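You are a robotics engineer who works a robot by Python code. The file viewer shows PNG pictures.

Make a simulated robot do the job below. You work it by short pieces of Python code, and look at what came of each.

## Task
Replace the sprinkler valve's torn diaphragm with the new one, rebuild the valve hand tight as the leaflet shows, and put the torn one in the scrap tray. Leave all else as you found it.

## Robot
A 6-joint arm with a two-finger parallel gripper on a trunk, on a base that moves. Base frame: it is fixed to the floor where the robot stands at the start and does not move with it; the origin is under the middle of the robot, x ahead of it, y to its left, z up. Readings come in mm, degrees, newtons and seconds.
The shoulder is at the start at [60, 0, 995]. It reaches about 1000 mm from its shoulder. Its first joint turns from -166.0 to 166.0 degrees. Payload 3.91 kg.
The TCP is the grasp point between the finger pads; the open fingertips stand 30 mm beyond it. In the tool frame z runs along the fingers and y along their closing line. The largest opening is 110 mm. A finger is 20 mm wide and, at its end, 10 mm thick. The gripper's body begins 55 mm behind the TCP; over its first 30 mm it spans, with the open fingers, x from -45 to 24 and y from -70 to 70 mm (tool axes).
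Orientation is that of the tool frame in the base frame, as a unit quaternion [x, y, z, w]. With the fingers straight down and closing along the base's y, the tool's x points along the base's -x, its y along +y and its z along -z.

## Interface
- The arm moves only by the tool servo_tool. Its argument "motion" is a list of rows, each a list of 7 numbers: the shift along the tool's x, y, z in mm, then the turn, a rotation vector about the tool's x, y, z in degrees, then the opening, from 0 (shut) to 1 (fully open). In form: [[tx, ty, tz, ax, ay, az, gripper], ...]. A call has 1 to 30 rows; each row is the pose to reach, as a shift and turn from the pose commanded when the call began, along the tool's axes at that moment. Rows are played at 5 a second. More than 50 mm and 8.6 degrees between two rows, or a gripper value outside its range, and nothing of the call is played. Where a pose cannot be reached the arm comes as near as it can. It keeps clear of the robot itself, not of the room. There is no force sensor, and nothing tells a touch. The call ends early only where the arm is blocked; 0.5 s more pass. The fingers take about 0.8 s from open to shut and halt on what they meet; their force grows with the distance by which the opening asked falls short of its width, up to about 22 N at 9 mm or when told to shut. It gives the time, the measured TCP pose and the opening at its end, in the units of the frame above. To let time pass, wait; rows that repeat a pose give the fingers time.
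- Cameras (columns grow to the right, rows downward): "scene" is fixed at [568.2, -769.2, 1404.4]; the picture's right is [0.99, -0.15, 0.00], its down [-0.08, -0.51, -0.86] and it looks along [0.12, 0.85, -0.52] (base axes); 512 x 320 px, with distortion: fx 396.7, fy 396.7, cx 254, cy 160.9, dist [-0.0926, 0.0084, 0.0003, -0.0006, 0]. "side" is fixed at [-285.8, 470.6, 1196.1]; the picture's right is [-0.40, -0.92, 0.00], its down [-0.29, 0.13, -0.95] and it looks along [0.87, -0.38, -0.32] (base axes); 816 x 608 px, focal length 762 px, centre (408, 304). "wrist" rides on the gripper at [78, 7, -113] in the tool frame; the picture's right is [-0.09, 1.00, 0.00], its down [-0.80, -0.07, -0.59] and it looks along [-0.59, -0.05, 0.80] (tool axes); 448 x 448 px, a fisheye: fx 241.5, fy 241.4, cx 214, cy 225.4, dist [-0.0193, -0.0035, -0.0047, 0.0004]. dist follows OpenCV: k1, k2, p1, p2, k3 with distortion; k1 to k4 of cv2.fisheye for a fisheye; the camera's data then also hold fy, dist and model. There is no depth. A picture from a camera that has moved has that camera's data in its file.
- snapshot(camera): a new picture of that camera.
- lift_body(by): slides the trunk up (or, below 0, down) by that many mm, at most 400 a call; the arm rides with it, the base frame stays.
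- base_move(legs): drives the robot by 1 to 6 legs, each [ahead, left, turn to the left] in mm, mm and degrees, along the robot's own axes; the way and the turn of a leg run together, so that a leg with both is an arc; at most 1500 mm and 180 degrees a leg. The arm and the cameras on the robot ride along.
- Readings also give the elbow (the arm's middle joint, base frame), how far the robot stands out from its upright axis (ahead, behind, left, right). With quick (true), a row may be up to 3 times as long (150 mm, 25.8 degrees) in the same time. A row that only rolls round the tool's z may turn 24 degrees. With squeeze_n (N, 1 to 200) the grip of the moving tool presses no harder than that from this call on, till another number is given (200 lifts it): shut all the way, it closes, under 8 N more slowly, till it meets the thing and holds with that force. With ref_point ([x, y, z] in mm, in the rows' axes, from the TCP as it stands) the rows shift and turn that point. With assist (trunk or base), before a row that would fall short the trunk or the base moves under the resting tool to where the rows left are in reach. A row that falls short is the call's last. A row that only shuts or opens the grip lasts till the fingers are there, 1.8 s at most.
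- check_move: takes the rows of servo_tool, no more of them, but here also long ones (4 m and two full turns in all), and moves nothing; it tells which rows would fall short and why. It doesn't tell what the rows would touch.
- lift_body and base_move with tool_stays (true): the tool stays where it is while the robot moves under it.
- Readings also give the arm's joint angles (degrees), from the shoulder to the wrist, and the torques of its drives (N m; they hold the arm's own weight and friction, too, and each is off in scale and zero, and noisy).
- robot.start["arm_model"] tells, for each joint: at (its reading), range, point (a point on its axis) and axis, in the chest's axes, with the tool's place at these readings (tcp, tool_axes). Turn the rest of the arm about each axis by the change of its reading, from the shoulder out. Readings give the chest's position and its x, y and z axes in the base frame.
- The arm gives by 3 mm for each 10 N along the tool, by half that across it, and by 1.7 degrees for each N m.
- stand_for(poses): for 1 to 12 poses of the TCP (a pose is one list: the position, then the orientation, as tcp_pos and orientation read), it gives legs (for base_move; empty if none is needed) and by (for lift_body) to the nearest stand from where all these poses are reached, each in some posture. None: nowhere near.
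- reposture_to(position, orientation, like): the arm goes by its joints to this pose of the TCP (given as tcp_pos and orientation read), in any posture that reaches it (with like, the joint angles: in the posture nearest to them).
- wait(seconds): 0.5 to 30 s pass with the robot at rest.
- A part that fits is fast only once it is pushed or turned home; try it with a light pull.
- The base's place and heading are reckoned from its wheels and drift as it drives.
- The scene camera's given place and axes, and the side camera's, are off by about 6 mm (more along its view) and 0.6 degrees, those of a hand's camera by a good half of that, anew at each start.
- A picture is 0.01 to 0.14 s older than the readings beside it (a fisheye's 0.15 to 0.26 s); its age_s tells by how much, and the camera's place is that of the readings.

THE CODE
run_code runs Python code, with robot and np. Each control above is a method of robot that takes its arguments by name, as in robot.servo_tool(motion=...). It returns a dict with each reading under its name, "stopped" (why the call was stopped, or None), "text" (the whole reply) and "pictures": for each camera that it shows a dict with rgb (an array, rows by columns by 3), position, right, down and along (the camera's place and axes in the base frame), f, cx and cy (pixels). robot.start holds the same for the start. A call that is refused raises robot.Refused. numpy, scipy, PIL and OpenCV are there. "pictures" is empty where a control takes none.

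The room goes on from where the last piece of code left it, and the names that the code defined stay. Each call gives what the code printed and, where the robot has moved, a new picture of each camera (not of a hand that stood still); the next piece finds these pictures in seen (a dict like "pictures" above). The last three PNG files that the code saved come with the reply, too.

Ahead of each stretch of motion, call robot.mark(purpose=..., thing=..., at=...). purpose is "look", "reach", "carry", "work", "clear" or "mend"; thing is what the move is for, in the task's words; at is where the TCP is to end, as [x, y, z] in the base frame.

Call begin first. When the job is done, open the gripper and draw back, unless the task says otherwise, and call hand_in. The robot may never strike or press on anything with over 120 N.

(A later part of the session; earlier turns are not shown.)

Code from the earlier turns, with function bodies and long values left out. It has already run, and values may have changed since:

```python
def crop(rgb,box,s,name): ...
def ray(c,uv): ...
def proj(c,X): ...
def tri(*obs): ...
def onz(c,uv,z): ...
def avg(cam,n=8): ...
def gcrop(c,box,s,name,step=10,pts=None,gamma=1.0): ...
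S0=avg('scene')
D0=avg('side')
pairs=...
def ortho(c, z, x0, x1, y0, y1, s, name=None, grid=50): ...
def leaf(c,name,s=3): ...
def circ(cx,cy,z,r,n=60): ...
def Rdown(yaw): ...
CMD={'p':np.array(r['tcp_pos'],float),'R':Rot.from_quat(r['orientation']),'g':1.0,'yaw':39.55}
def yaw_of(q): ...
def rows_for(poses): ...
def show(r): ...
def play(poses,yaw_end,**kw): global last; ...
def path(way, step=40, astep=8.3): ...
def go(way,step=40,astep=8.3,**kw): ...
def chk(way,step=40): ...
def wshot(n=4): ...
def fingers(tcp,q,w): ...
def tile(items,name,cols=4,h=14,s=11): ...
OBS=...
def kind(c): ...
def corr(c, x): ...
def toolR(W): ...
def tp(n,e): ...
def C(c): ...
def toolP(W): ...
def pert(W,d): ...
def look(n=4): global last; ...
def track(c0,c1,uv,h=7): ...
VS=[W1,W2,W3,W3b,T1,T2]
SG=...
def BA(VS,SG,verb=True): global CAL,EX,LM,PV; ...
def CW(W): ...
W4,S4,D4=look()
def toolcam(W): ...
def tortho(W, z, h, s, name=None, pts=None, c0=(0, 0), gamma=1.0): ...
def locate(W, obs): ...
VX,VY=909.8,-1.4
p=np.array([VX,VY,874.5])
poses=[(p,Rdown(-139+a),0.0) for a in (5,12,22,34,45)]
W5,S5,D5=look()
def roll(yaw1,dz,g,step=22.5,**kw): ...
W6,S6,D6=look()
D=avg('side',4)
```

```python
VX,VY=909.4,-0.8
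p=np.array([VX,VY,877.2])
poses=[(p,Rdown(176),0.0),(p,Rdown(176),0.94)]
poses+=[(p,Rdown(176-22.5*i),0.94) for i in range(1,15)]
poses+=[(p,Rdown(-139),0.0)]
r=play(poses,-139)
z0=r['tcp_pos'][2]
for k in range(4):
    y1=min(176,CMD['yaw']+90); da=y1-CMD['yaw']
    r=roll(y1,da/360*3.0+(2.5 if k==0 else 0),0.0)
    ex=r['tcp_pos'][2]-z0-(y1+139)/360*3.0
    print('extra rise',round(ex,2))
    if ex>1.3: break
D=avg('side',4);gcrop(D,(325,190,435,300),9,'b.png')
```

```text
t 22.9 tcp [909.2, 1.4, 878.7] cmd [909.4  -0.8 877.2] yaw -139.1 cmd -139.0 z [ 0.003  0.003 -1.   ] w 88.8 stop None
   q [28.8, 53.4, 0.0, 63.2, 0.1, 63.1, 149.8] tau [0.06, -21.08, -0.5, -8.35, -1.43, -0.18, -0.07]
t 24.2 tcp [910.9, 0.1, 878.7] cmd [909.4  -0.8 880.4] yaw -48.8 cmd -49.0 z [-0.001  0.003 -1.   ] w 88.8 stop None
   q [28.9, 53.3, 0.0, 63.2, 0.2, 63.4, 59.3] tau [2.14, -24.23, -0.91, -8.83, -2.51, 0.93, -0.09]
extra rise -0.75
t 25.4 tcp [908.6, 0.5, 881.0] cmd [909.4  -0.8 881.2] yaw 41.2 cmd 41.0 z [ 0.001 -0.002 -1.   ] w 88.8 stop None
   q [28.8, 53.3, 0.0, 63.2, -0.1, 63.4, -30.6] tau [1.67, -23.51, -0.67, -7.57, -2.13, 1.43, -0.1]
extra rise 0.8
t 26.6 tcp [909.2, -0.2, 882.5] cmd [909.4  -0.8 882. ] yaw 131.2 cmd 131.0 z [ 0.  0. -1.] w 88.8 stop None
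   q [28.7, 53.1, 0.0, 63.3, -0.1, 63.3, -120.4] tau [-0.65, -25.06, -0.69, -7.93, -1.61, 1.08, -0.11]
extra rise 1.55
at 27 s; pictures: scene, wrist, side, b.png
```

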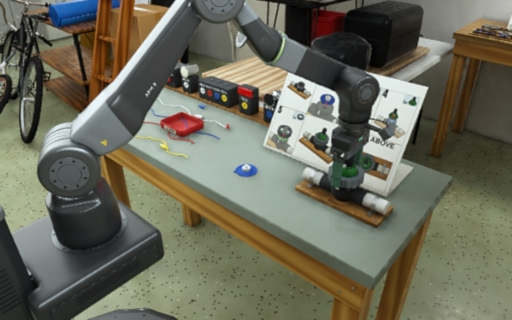

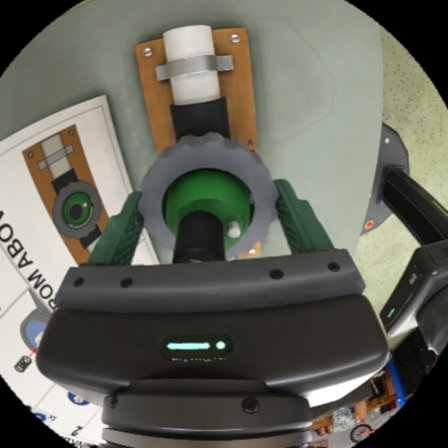

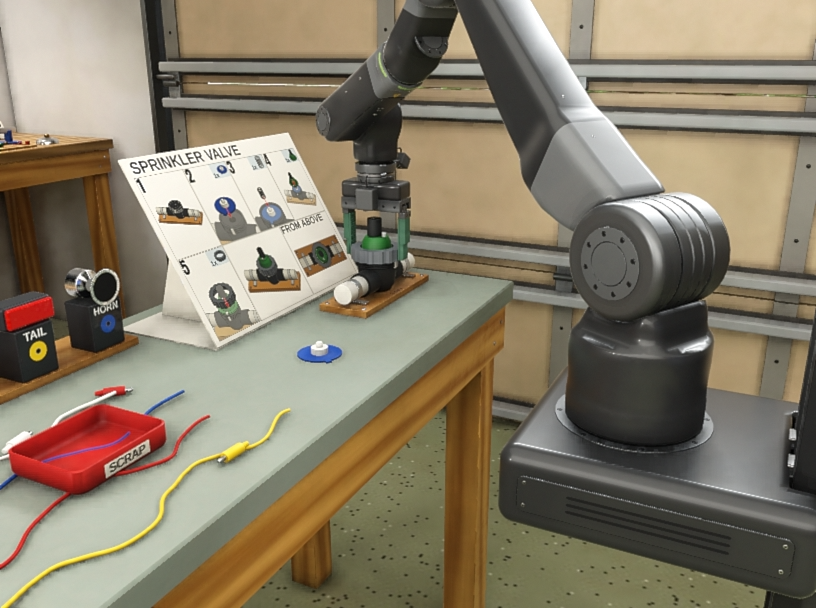

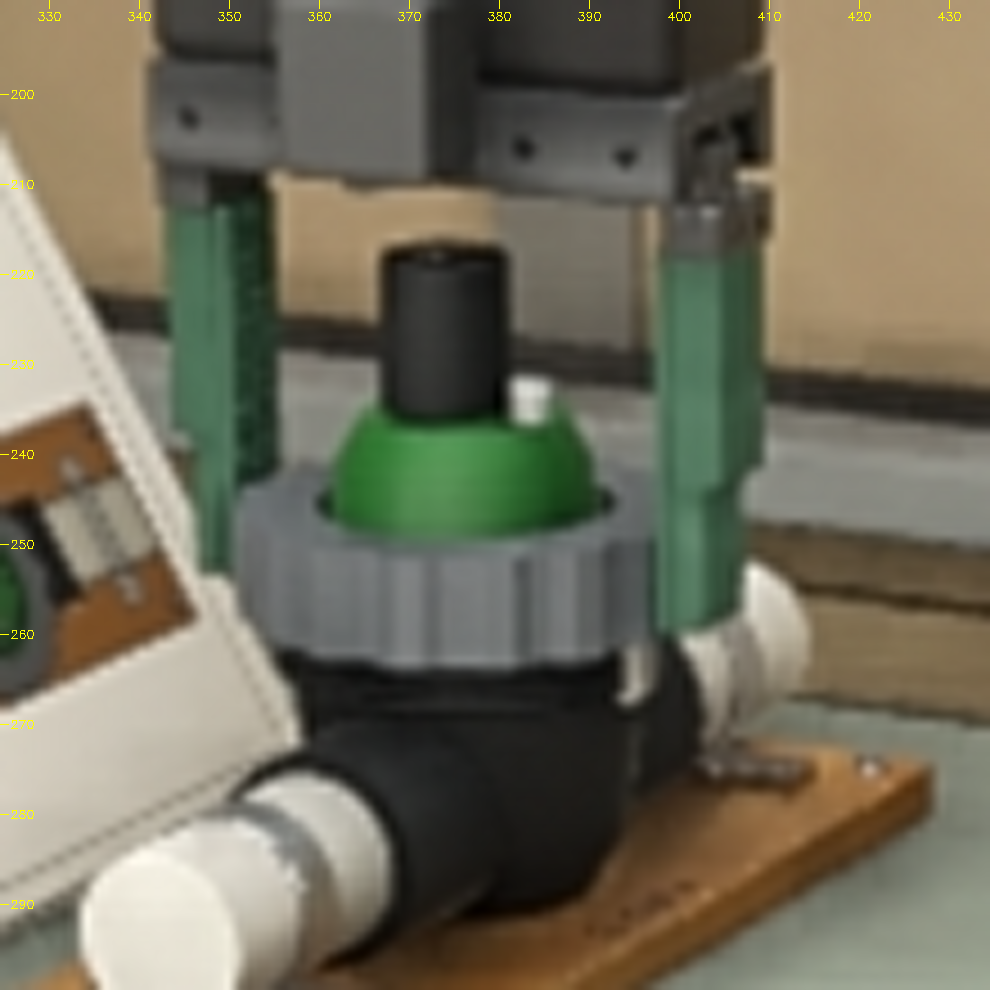

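```python
r=roll(176,2.0,0.0)
D=avg('side',4);gcrop(D,(325,190,435,300),9,'b.png')
```

```text
t 27.4 tcp [909.2, -0.2, 882.9] cmd [909.4  -0.8 884. ] yaw 176.0 cmd 176.0 z [ 0.004 -0.    -1.   ] w 88.8 stop None
   q [28.8, 53.0, 0.0, 63.4, -0.1, 63.3, -165.3] tau [-0.65, -28.18, -0.43, -8.85, -1.73, 1.01, -0.13]
at 27 s; pictures: scene, wrist, side, b.png
```

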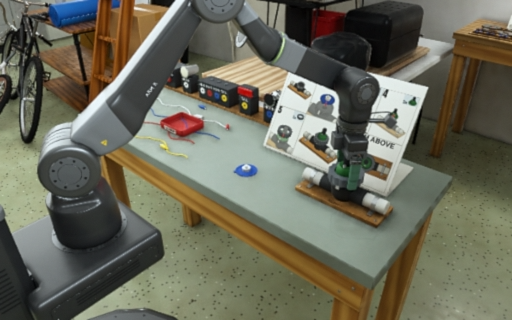

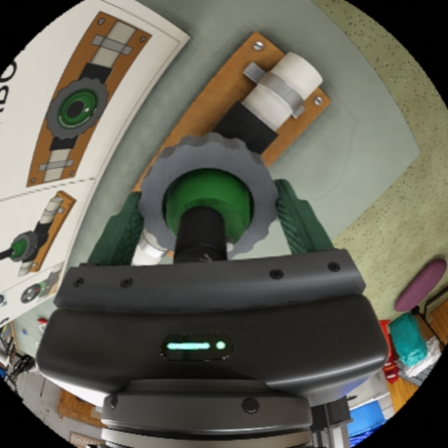

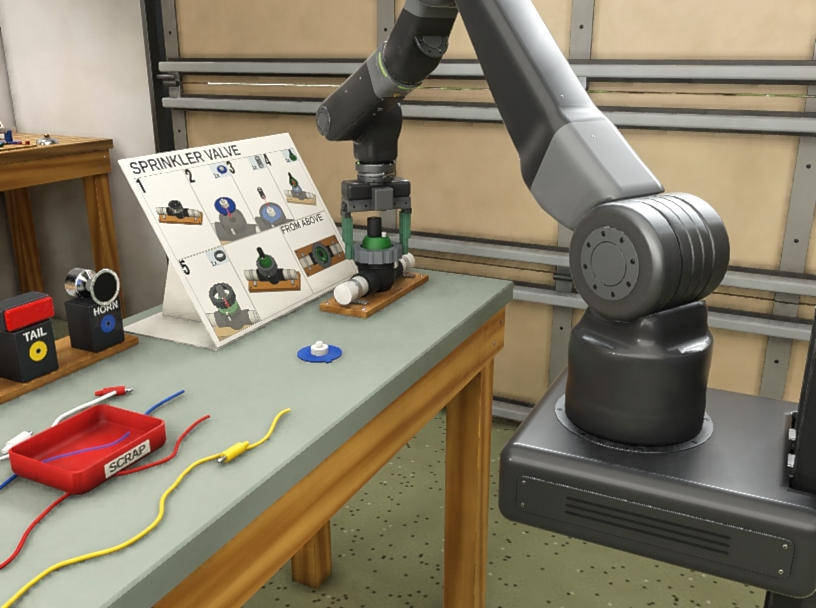

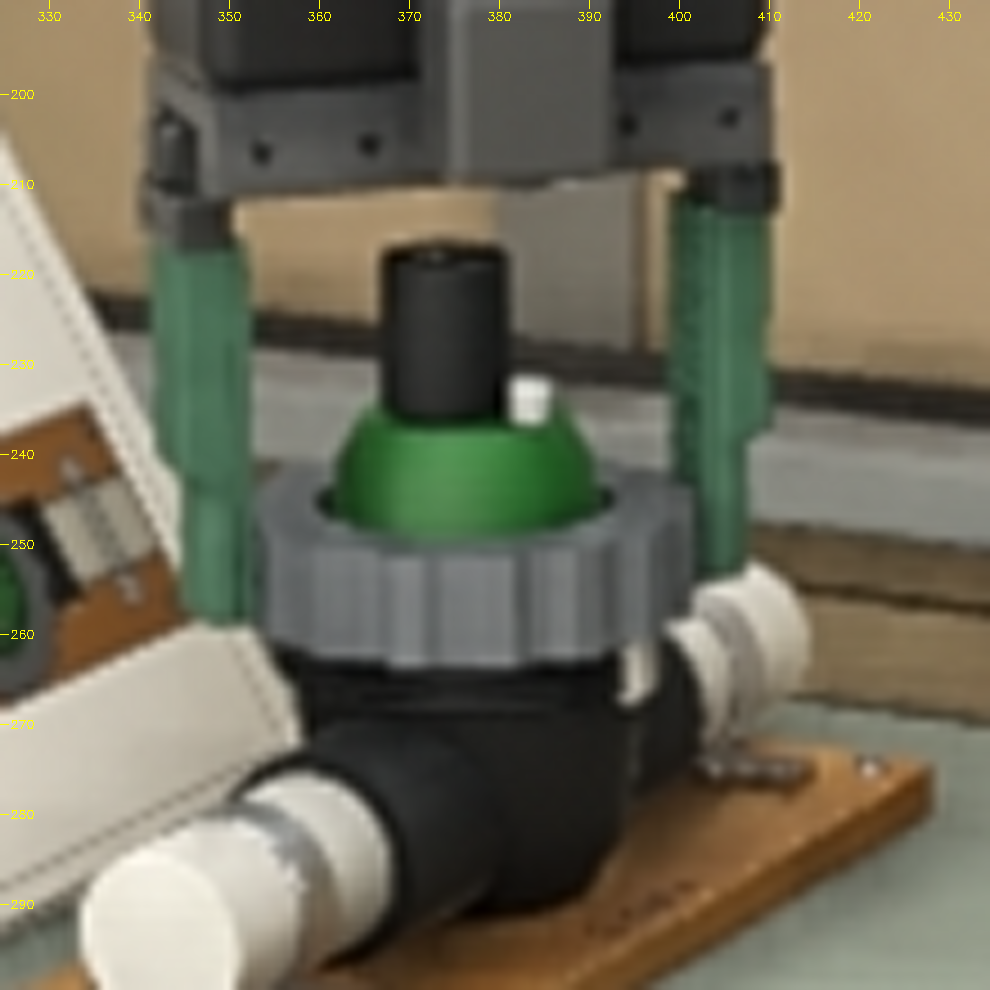

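```python
p=np.array([VX,VY,880.0])
poses=[(p,Rdown(176),0.0),(p,Rdown(176),0.94)]
poses+=[(p,Rdown(176-22.5*i),0.94) for i in range(1,15)]
poses+=[(p,Rdown(-139),0.0)]
r=play(poses,-139)
z0=r['tcp_pos'][2]
for k in range(4):
    y1=min(176,CMD['yaw']+90); da=y1-CMD['yaw']
    r=roll(y1,da/360*3.2+(3.5 if k==0 else 0),0.0)
    ex=r['tcp_pos'][2]-z0-(y1+139)/360*3.2
    print('extra rise',round(ex,2))
    if r['joint torques'][1]>-23.3 and ex>1.5: break
D=avg('side',4);gcrop(D,(325,190,435,300),9,'b.png')
```

```text
t 32.3 tcp [909.7, -0.2, 881.8] cmd [909.4  -0.8 880. ] yaw -139.1 cmd -139.0 z [ 0.006  0.    -1.   ] w 87.5 stop None
   q [28.8, 53.2, 0.0, 63.1, -0.1, 63.5, 149.9] tau [0.09, -21.5, -0.35, -7.43, -1.39, -0.22, -0.01]
t 33.7 tcp [909.9, 0.4, 882.6] cmd [909.4  -0.8 884.3] yaw -48.8 cmd -49.0 z [ 0.001  0.002 -1.   ] w 87.5 stop None
   q [28.8, 53.0, 0.0, 63.3, 0.1, 63.5, 59.5] tau [-1.07, -25.44, -0.8, -8.23, -1.38, 1.04, -0.12]
extra rise 0.0
t 34.9 tcp [910.8, 0.5, 883.8] cmd [909.4  -0.8 885.1] yaw 40.9 cmd 41.0 z [-0.002 -0.001 -1.   ] w 87.5 stop None
   q [28.8, 53.0, 0.0, 63.1, 0.0, 63.8, -30.2] tau [-0.6, -26.11, -0.71, -8.37, -1.79, 1.23, -0.17]
extra rise 0.4
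t 36.0 tcp [909.7, 1.1, 884.3] cmd [909.4  -0.8 885.9] yaw 131.1 cmd 131.0 z [ 0.001 -0.003 -1.   ] w 87.5 stop None
   q [28.8, 52.9, 0.0, 63.2, -0.1, 63.8, -120.3] tau [1.0, -26.06, -1.08, -8.33, -2.15, 1.44, -0.09]
extra rise 0.1
t 36.9 tcp [909.1, -0.0, 888.8] cmd [909.4  -0.8 886.3] yaw 175.9 cmd 176.0 z [-0.002 -0.002 -1.   ] w 87.5 stop None
   q [28.8, 52.7, 0.0, 62.9, -0.2, 64.4, -165.1] tau [-0.22, -21.54, -0.85, -7.37, -1.41, -0.02, 0.02]
extra rise 4.2
at 37 s; pictures: scene, wrist, side, b.png
```

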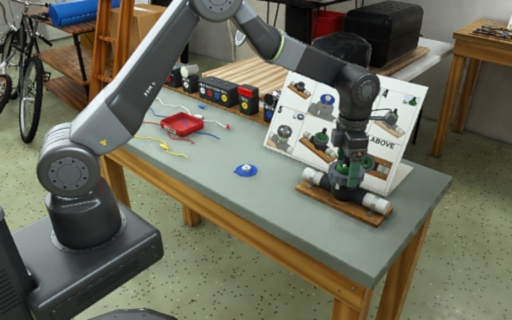

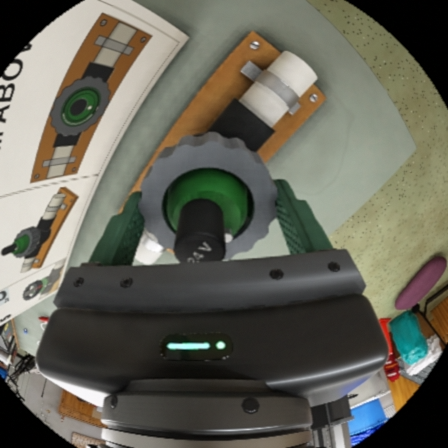

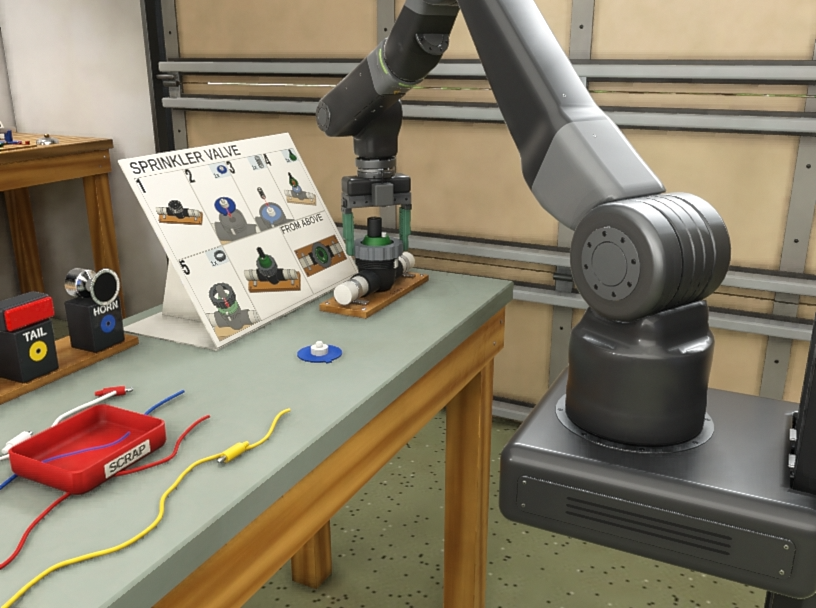

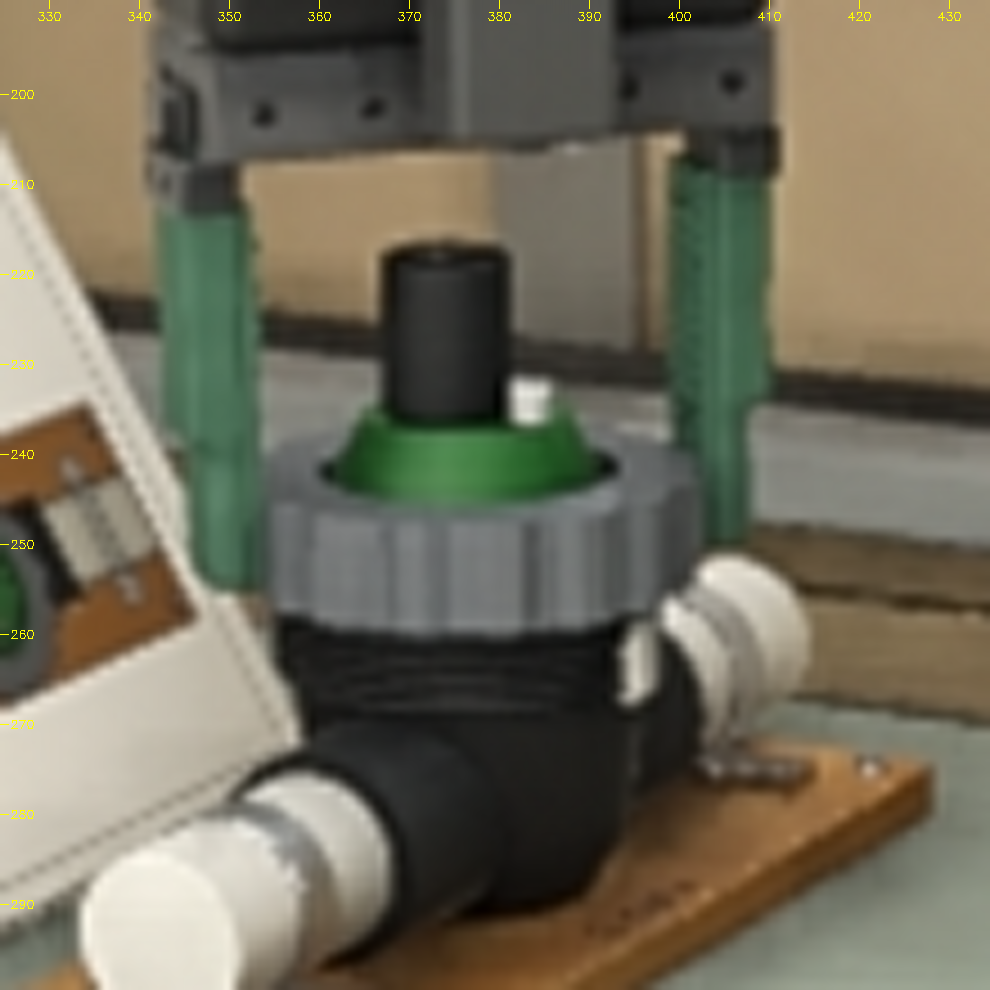

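```python
for k,(a,b) in pairs.items(): print(k,tri((C(S0),a),(C(D0),b)))
for k,(a,b) in {'trayNL':((160,122),(76,472)),'trayNR':((182,130.5),(163,420)),'trayFR':((203,122),(101,404)),'trayFL':((181,112),(9,450)),'tablecorner':((372,278),(513,282))}.items(): print(k,tri((C(S0),a),(C(D0),b)))
print(tri((C(S0),(245.9,169.9)),(C(D0),(319.2,352.9))))
print(LM['NR']-LM['NL'],LM['FR']-LM['FL'],np.degrees(np.arctan2(*(LM['NR']-LM['NL']+LM['FR']-LM['FL'])[1::-1])))
W7,S7,D7=look()
tortho(W7,11,60,8,'a.png',np.vstack([circ(0,0,0,44,120),circ(0,0,0,29,120)]));
```

```text
soltop (array([913. ,   4.1, 917.3]), [0.1, 0.1])
bleed (array([899.5,  -8. , 892.7]), [0.7, 0.7])
diapin (array([685.7, 178.8, 797.6]), [0.8, 0.8])
diatab (array([650.9, 177.6, 781.2]), [0.4, 0.4])
screwNL (array([812.5,  63.8, 792.4]), [0.3, 0.3])
screwNR (array([ 953.4, -104.5,  792.3]), [0.3, 0.3])
cornerNLtop (array([800.5,  64.5, 789.6]), [1.0, 1.0])
cornerNLbot (array([800.9,  65.3, 780. ]), [0.3, 0.3])
cornerNRtop (array([ 950.9, -118.2,  790.6]), [1.2, 1.2])
cornerNRbot (array([ 952.1, -118. ,  781. ]), [0.1, 0.1])
mark (array([881.6, -21.4, 836.4]), [0.5, 0.5])
leafBL (array([758.7, 309.6, 782.5]), [0.3, 0.3])
leafTL (array([ 873.3,  406.2, 1041.7]), [0.1, 0.1])
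leafTR (array([1142.6,   85.2, 1042.4]), [0.3, 0.3])
trayNL (array([432.3, 501.8, 802.5]), [2.1, 2.1])
trayNR (array([507.5, 412.7, 806.1]), [0.4, 0.4])
trayFR (array([579.3, 471.6, 804. ]), [1.5, 1.5])
trayFL (array([504.2, 563.1, 805.1]), [0.3, 0.3])
tablecorner (array([ 882. , -260.6,  778.9]), [0.2, 0.2])
(array([685.6, 179.7, 781.2]), [0.1, 0.1])
[ 139.6116579  -168.24895464    0.00640095] [ 139.4009607  -168.03584642    0.03268538] -50.31779653237353
t 37.4 tcp [909.3, 0.2, 888.6] cmd [909.4  -0.8 886.3] yaw 175.8 cmd 176.0 z [-0.002 -0.006 -1.   ] w 87.5 stop None
   q [28.8, 52.7, 0.0, 62.9, -0.2, 64.4, -164.9] tau [-0.17, -21.75, -0.83, -7.61, -1.27, -0.02, -0.04]
at 37 s; pictures: scene, wrist, side, a.png
```

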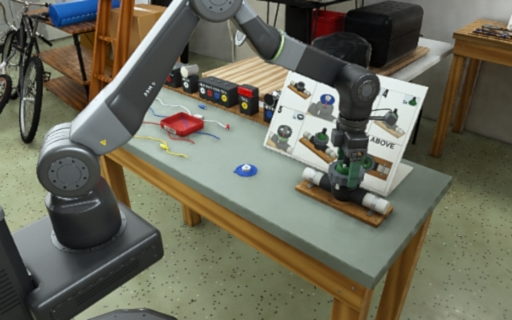

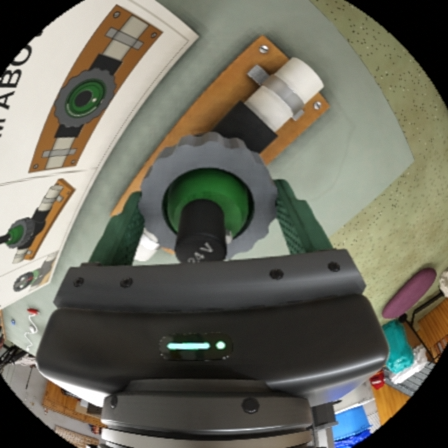

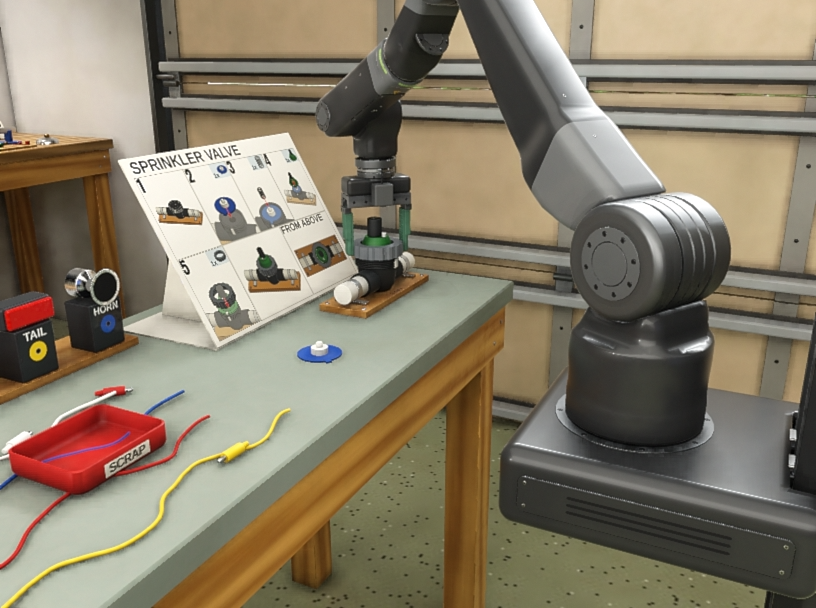

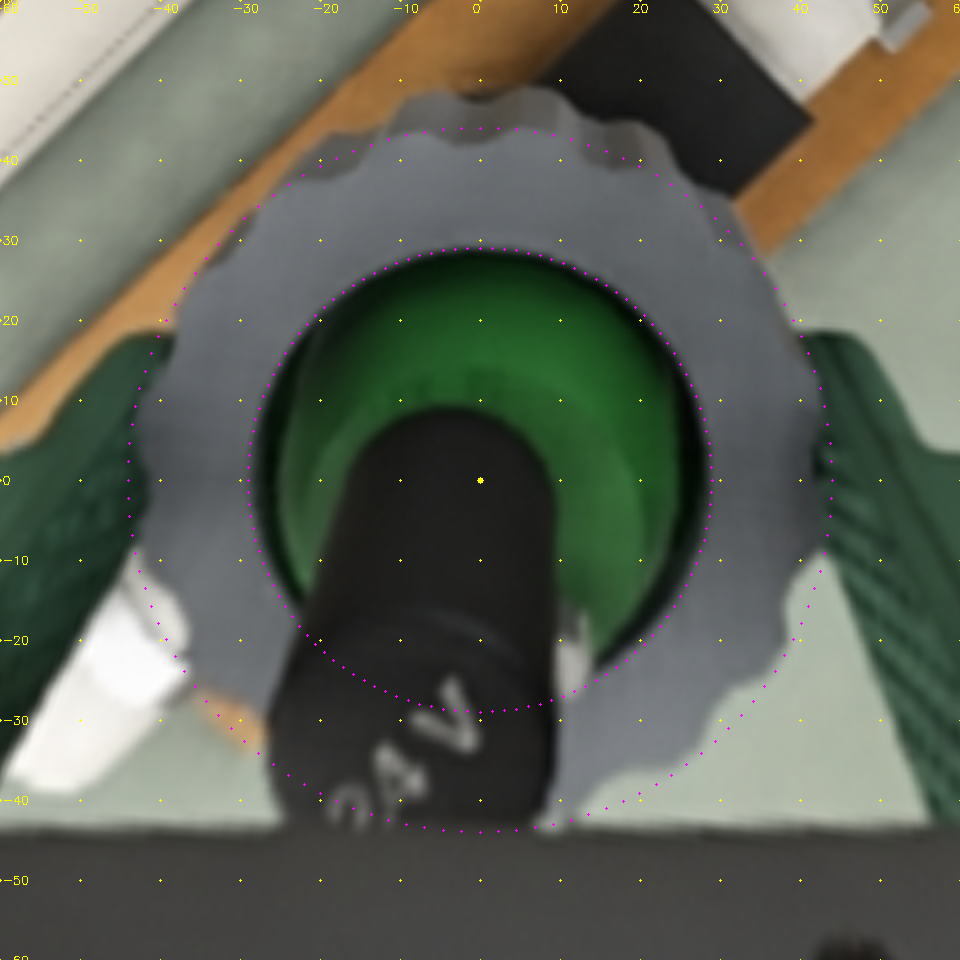

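```python
ZT=780.0
RING=np.array([838.,-113.])
robot.mark(purpose="carry",thing="valve's ring",at=[838,-113,811])
way=[([VX,VY,905],176,0,12),([VX,VY,955],162,0,26),([902,-12,968],154,0),([880,-47,968],146,0,45),([858,-81,950],138,0,46),([843,-105,915],130,0,46),([838,-113,875],122,0,45),([838,-113,840],114,0),([838,-113,820],108.5,0,20),([838,-113,813],108.5,0,4)]
chk(way); r=go(way)
W8,S8,D8=look()
gcrop(D8,(330,200,490,330),7,'b.png')
```

```text
13 every row is in reach
t 40.4 tcp [838.6, -112.7, 813.7] cmd [ 838. -113.  813.] yaw 108.3 cmd 108.5 z [ 0.  0. -1.] w 87.5 stop None
   q [39.1, 52.4, 0.0, 79.3, -0.1, 48.3, -107.9] tau [-0.58, -19.96, -0.62, -6.05, -1.17, -0.11, -0.05]
t 40.9 tcp [838.7, -112.9, 814.2] cmd [ 838. -113.  813.] yaw 108.3 cmd 108.5 z [ 0.  0. -1.] w 87.5 stop None
   q [39.2, 52.4, 0.0, 79.2, -0.1, 48.4, -107.9] tau [-0.04, -19.66, -0.71, -6.14, -1.08, 0.09, -0.02]
at 41 s; pictures: scene, wrist, side, b.png
```

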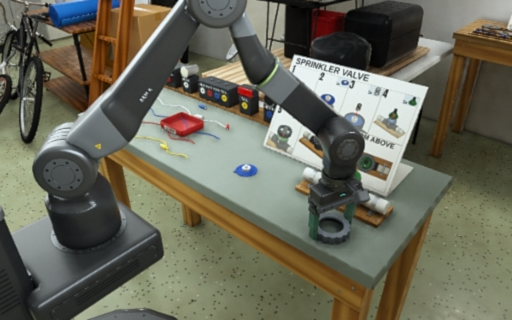

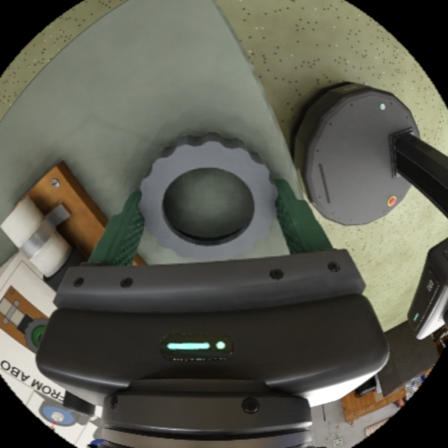

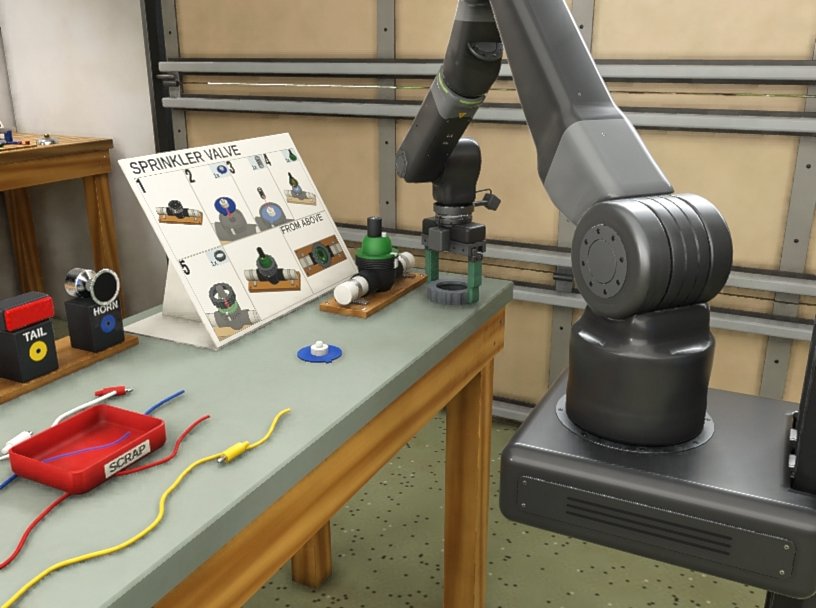

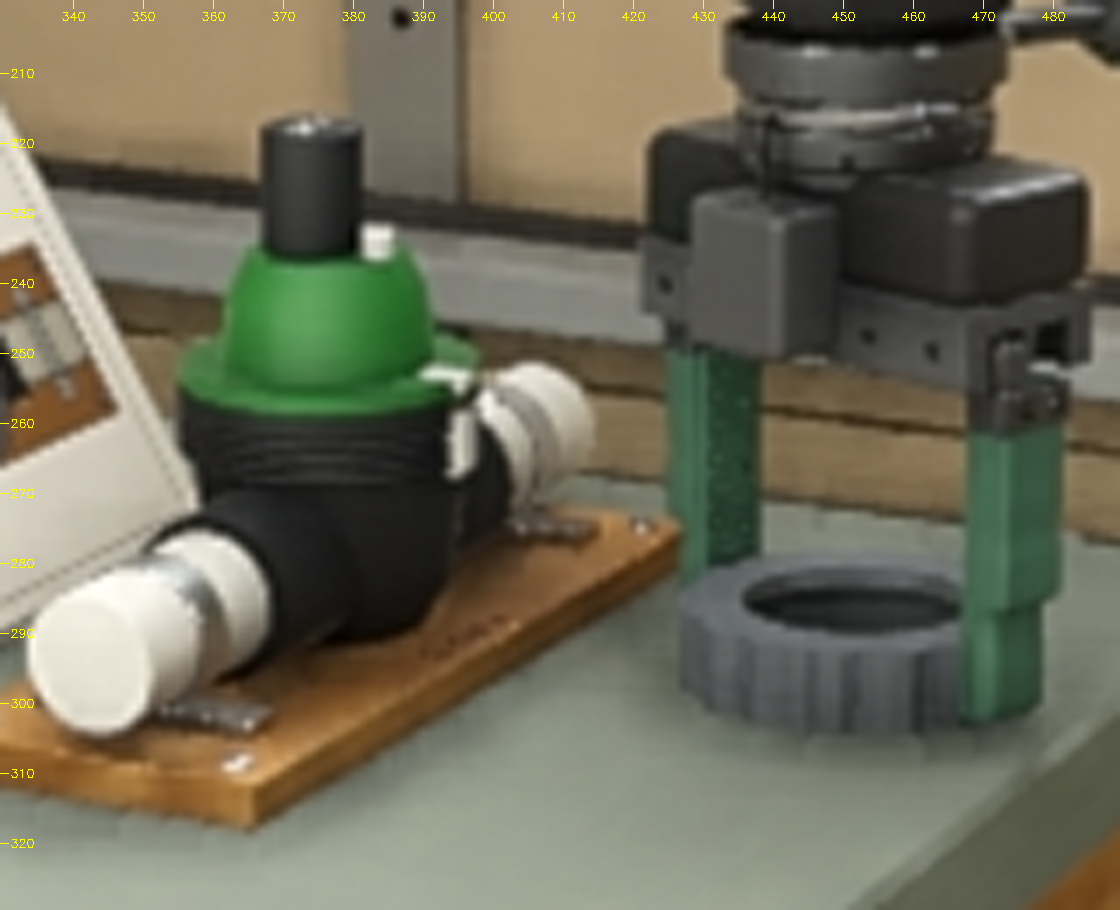

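```python
r=go([([838,-113,810.5],108.5,0,3)])
robot.mark(purpose="clear",thing="valve's ring",at=[838,-113,870])
p=CMD['p'].copy()
r=play([(p,Rdown(108.5),0.95),(p+[0,0,25],Rdown(108.5),0.95)],108.5)
SOL=np.array([913.3,4.4])+[-0.5,-2.5]
robot.mark(purpose="reach",thing="valve's bonnet",at=[SOL[0],SOL[1],918])
way=[([840,-110,875],100,0.9,45),([848,-96,915],92,0.8,45),([862,-72,945],83.5,0.7,45),([885,-40,960],70,0.6,25),([905,-10,962],54,0.55,25),([*SOL,956],39.7,0.5,25)]
chk(way); r=go(way)
W9,S9,D9=look()
gcrop(W9,(90,60,330,270),5,'a.png',20)
gcrop(D9,(330,170,490,330),6,'b.png')
```

```text
t 41.3 tcp [839.1, -112.8, 813.5] cmd [ 838.  -113.   810.5] yaw 108.3 cmd 108.5 z [ 0.  0. -1.] w 87.5 stop None
   q [39.1, 52.5, 0.0, 79.4, -0.1, 48.1, -107.9] tau [-0.57, -20.01, -0.66, -5.67, -1.1, 0.16, -0.01]
t 42.4 tcp [836.9, -111.6, 836.8] cmd [ 838.  -113.   835.5] yaw 108.3 cmd 108.5 z [-0.003 -0.    -1.   ] w 104.1 stop None
   q [39.1, 50.1, 0.0, 79.3, -0.1, 50.7, -107.9] tau [0.12, -19.03, -0.73, -6.37, -1.08, 0.17, -0.06]
11 every row is in reach
t 45.0 tcp [914.4, 2.8, 954.8] cmd [912.8   1.9 956. ] yaw 39.6 cmd 39.7 z [-0.001 -0.003 -1.   ] w 55.3 stop None
   q [28.6, 48.9, 0.0, 58.2, 0.0, 73.0, -28.8] tau [0.31, -20.14, -0.68, -7.91, -1.36, 0.09, -0.08]
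t 45.5 tcp [914.0, 3.7, 955.1] cmd [912.8   1.9 956. ] yaw 39.8 cmd 39.7 z [-0.001 -0.003 -1.   ] w 55.3 stop None
   q [28.7, 48.8, 0.0, 58.5, 0.1, 72.8, -29.0] tau [-0.4, -20.63, -0.81, -8.19, -1.35, 0.06, -0.08]
at 45 s; pictures: scene, wrist, side, a.png, b.png
```

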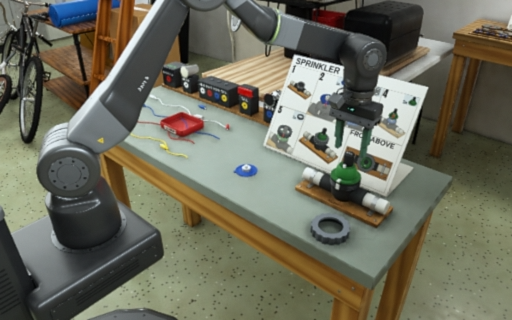

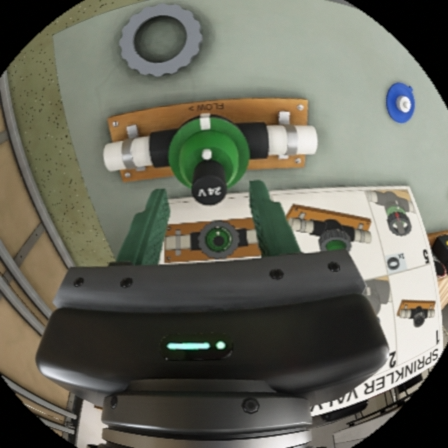

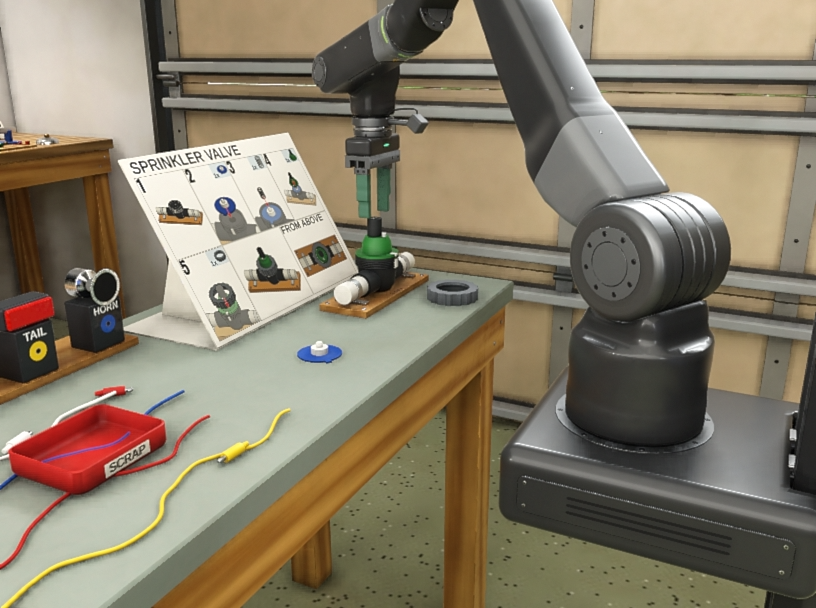

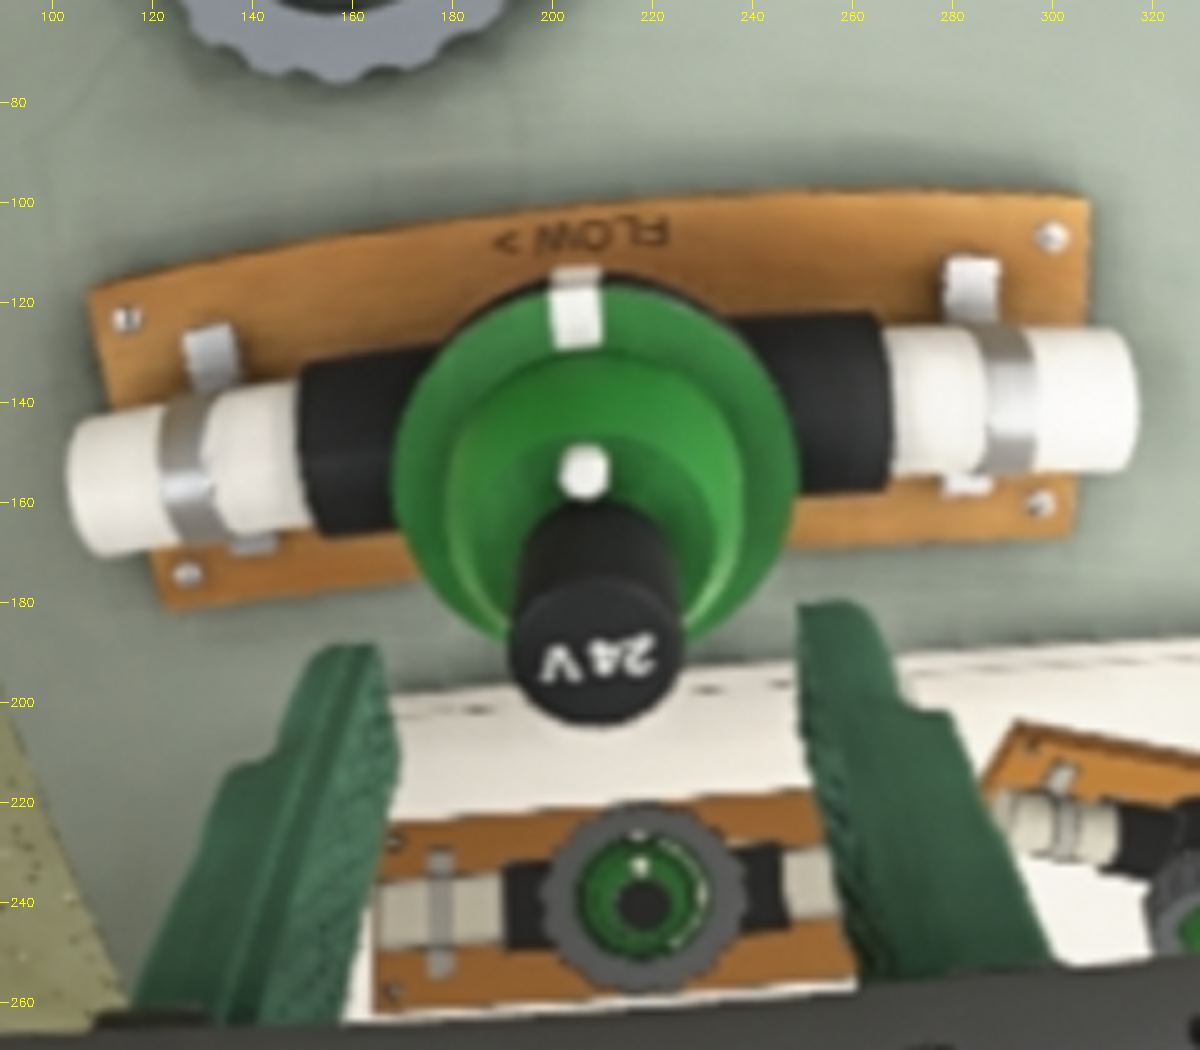

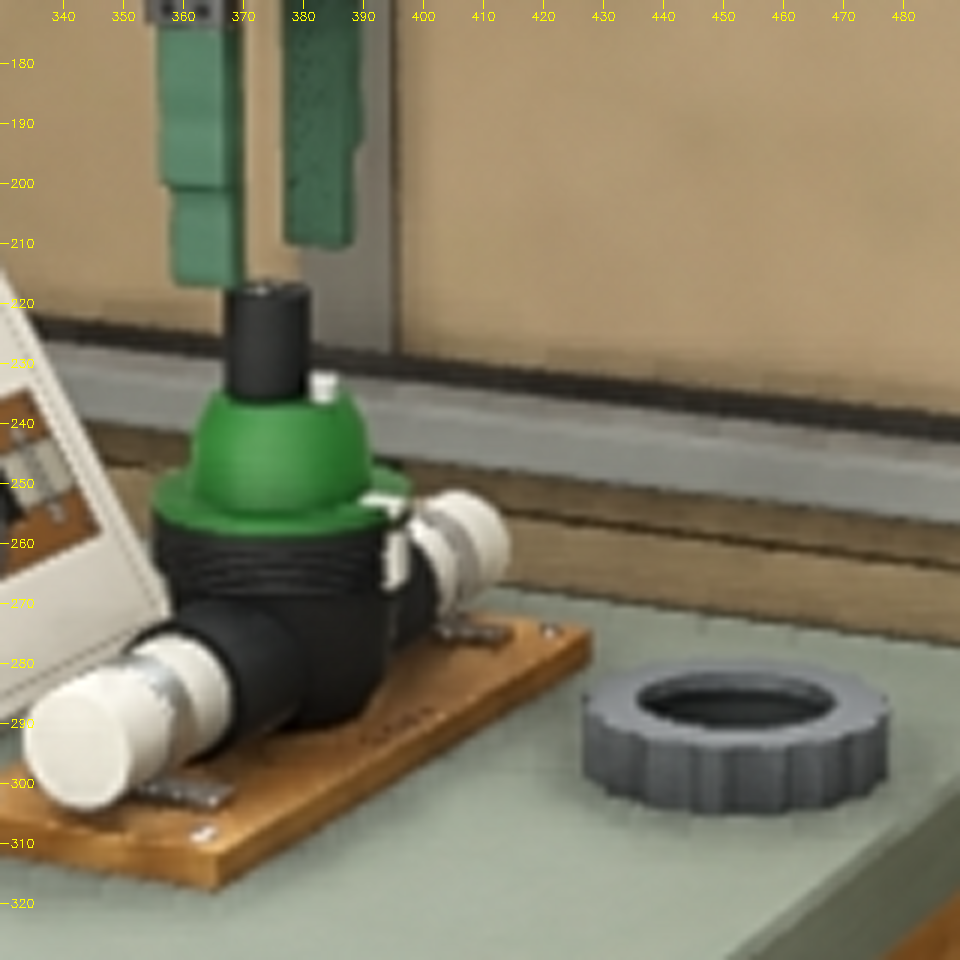

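```python
for k,uv in {'NR':(115,123.3),'NL':(299.8,106.7),'FR':(127,174.3),'FL':(297.4,160.2),'sol':(208.7,190.4),'bleed':(206.3,154.5)}.items(): OBS[k].append((W9,uv))
for k,uv in {'FL':(87.8,144.7),'FR':(330.7,127.2),'NR':(320.7,194.3)}.items(): OBS[k].append((W4,uv))
VS=VS+[W9,W4]; SG=np.vstack([SG,[[.9,.9,.9,.17,.17,.2]]*2]); SG[3]=SG[-1]
BA(VS,SG,False)
VC=np.mean([LM[k] for k in('NL','FL','NR','FR')],0)[:2]
w=pert(W9,PV[6]); print('tool',toolP(w),'CMD',CMD['p'],toolR(w).apply([0,0,1]))
print('sol in tool',toolR(w).inv().apply(LM['sol']-toolP(w)))
tortho(W9,toolP(w)[2]-917,40,10,'a.png',circ(0,0,0,12.3));
ortho(C(w),858,VC[0]-50,VC[0]+50,VC[1]-50,VC[1]+50,9,'b.png',10);
gcrop(D9,(345,205,410,285),12,'c.png',pts=proj(C(D9),np.vstack([circ(*VC,858,37),circ(*VC,854,37),circ(*LM['sol'][:2],885,12.3),circ(*LM['sol'][:2],917,12.3)])))
```

```text
cost 13.909896448354441 {'w': array([ 2.15, -2.17, -1.57, -0.12,  0.69,  0.36]), 's': array([-8.11,  5.91,  2.71, -0.29,  0.5 ,  0.57]), 'd': array([-3.24,  7.9 ,  1.69,  0.1 ,  0.41,  0.1 ])} [ 22.2 -62.7  45.5  25.   29.8   9.4] 
sd [0.29 0.75 1.04 0.15 0.14 0.13]
[[ 1.18  0.54 -0.03  0.01 -0.04 -0.24]
 [ 0.97  0.54 -0.11 -0.01 -0.05  0.16]
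 [ 0.47  0.54  1.39  0.01 -0.08  2.7 ]
 [-0.36 -0.22 -0.14  0.06  0.02  0.09]
 [ 0.14 -0.27  0.32  0.08 -0.02  0.07]
 [ 0.16  0.61 -0.28 -0.03  0.    0.  ]
 [-0.1   0.11 -0.46  0.01  0.06  0.04]
 [-0.21 -0.64  0.49 -0.08  0.01 -0.04]]
NL [813.5  63.8 792. ] [0.7 0.7 1.3]
FL [867.2 108.2 792. ] [0.7 0.7 1.3]
NR [ 953.3 -104.6  792. ] [0.7 0.8 1.3]
FR [1007.1  -60.2  792. ] [0.8 0.7 1.4]
sol [913.3   4.5 917. ] [0.5 0.5 1.2]
bleed [899.1  -7.5 892.6] [0.8 0.7 1.6]
hub [686.1 179.8 790.9] [1.6 1.4 1.6]
board centre [910.28705203   1.80875205 792.00196341]
tool [913.19302034   3.64943272 955.68997836] CMD [912.8   1.9 956. ] [-0.00271111  0.00157364 -0.99999509]
sol in tool [-0.66928459  0.47415283 38.71907361]
at 45 s; pictures: a.png, b.png, c.png
```

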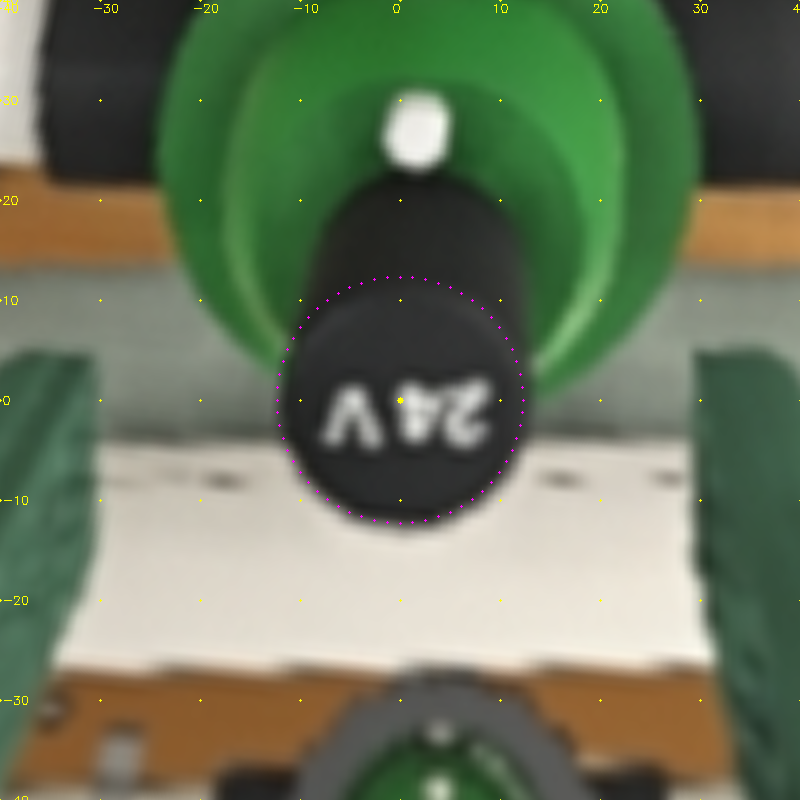

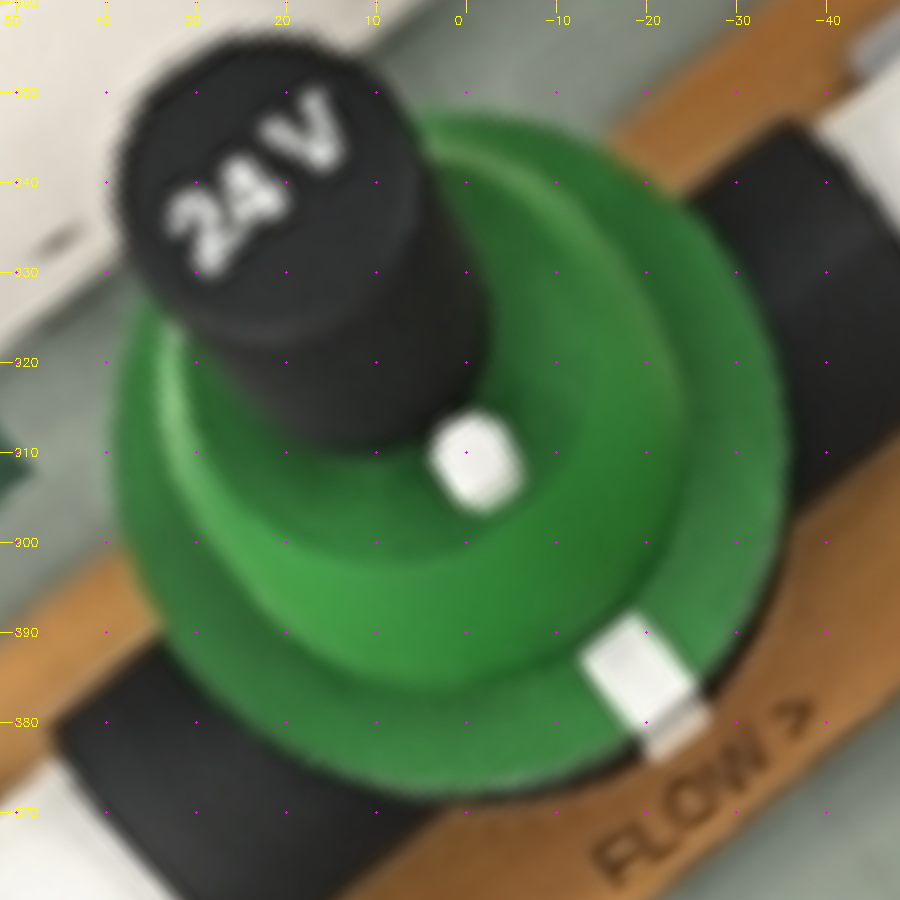

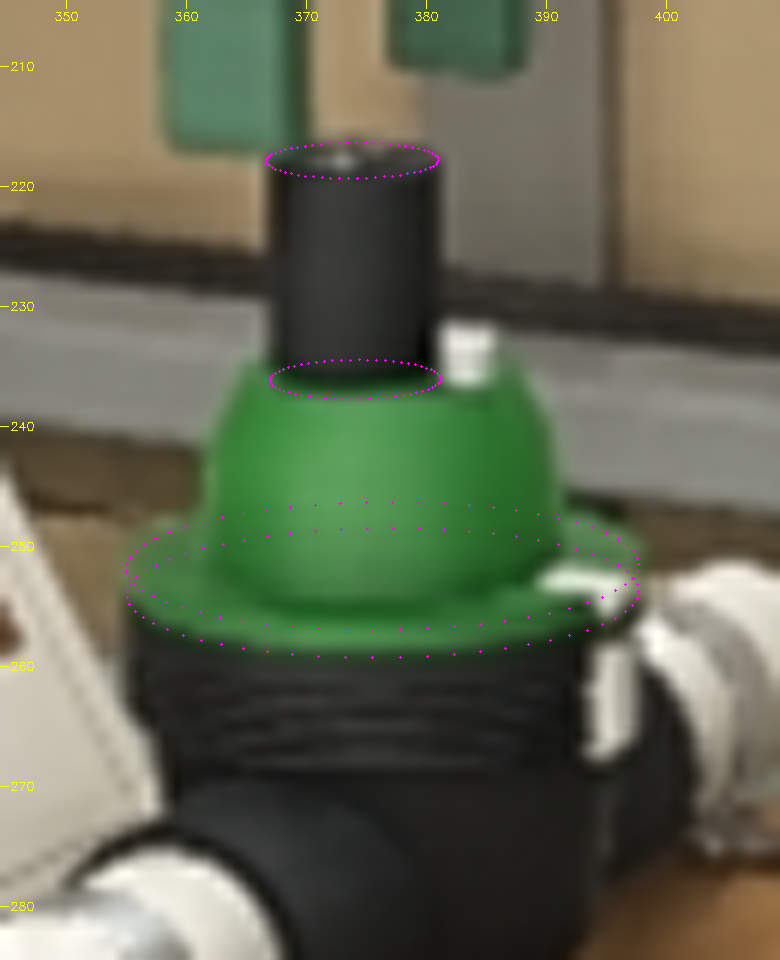

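```python
SOL=np.array([913.0,2.5])
r=go([([*SOL,930],39.7,0.4,26),([*SOL,919],39.7,0.36,11)])
r=play([(CMD['p'],Rdown(39.7),0.0)],39.7)
W10,S10,D10=look()
gcrop(W10,(90,90,330,280),5,'a.png',20)
gcrop(D10,(335,190,420,290),10,'b.png')
```

```text
t 46.6 tcp [914.3, 4.7, 917.7] cmd [913.    2.5 919. ] yaw 39.8 cmd 39.7 z [ 0.002  0.001 -1.   ] w 39.2 stop None
   q [28.5, 51.1, 0.0, 60.5, -0.1, 68.1, -28.8] tau [-0.13, -20.97, -0.85, -7.97, -1.28, 0.01, -0.09]
t 47.6 tcp [913.8, 4.9, 917.9] cmd [913.    2.5 919. ] yaw 39.8 cmd 39.7 z [ 0.  0. -1.] w 25.4 stop None
   q [28.5, 51.1, 0.0, 60.5, 0.0, 68.2, -28.8] tau [0.13, -20.08, -0.97, -7.54, -1.18, 0.3, -0.13]
t 48.1 tcp [913.8, 4.9, 917.9] cmd [913.    2.5 919. ] yaw 39.8 cmd 39.7 z [ 0.  0. -1.] w 25.4 stop None
   q [28.5, 51.1, 0.0, 60.5, 0.0, 68.2, -28.8] tau [-0.04, -20.31, -0.78, -7.33, -1.29, 0.13, -0.08]
at 48 s; pictures: scene, wrist, side, a.png, b.png
```

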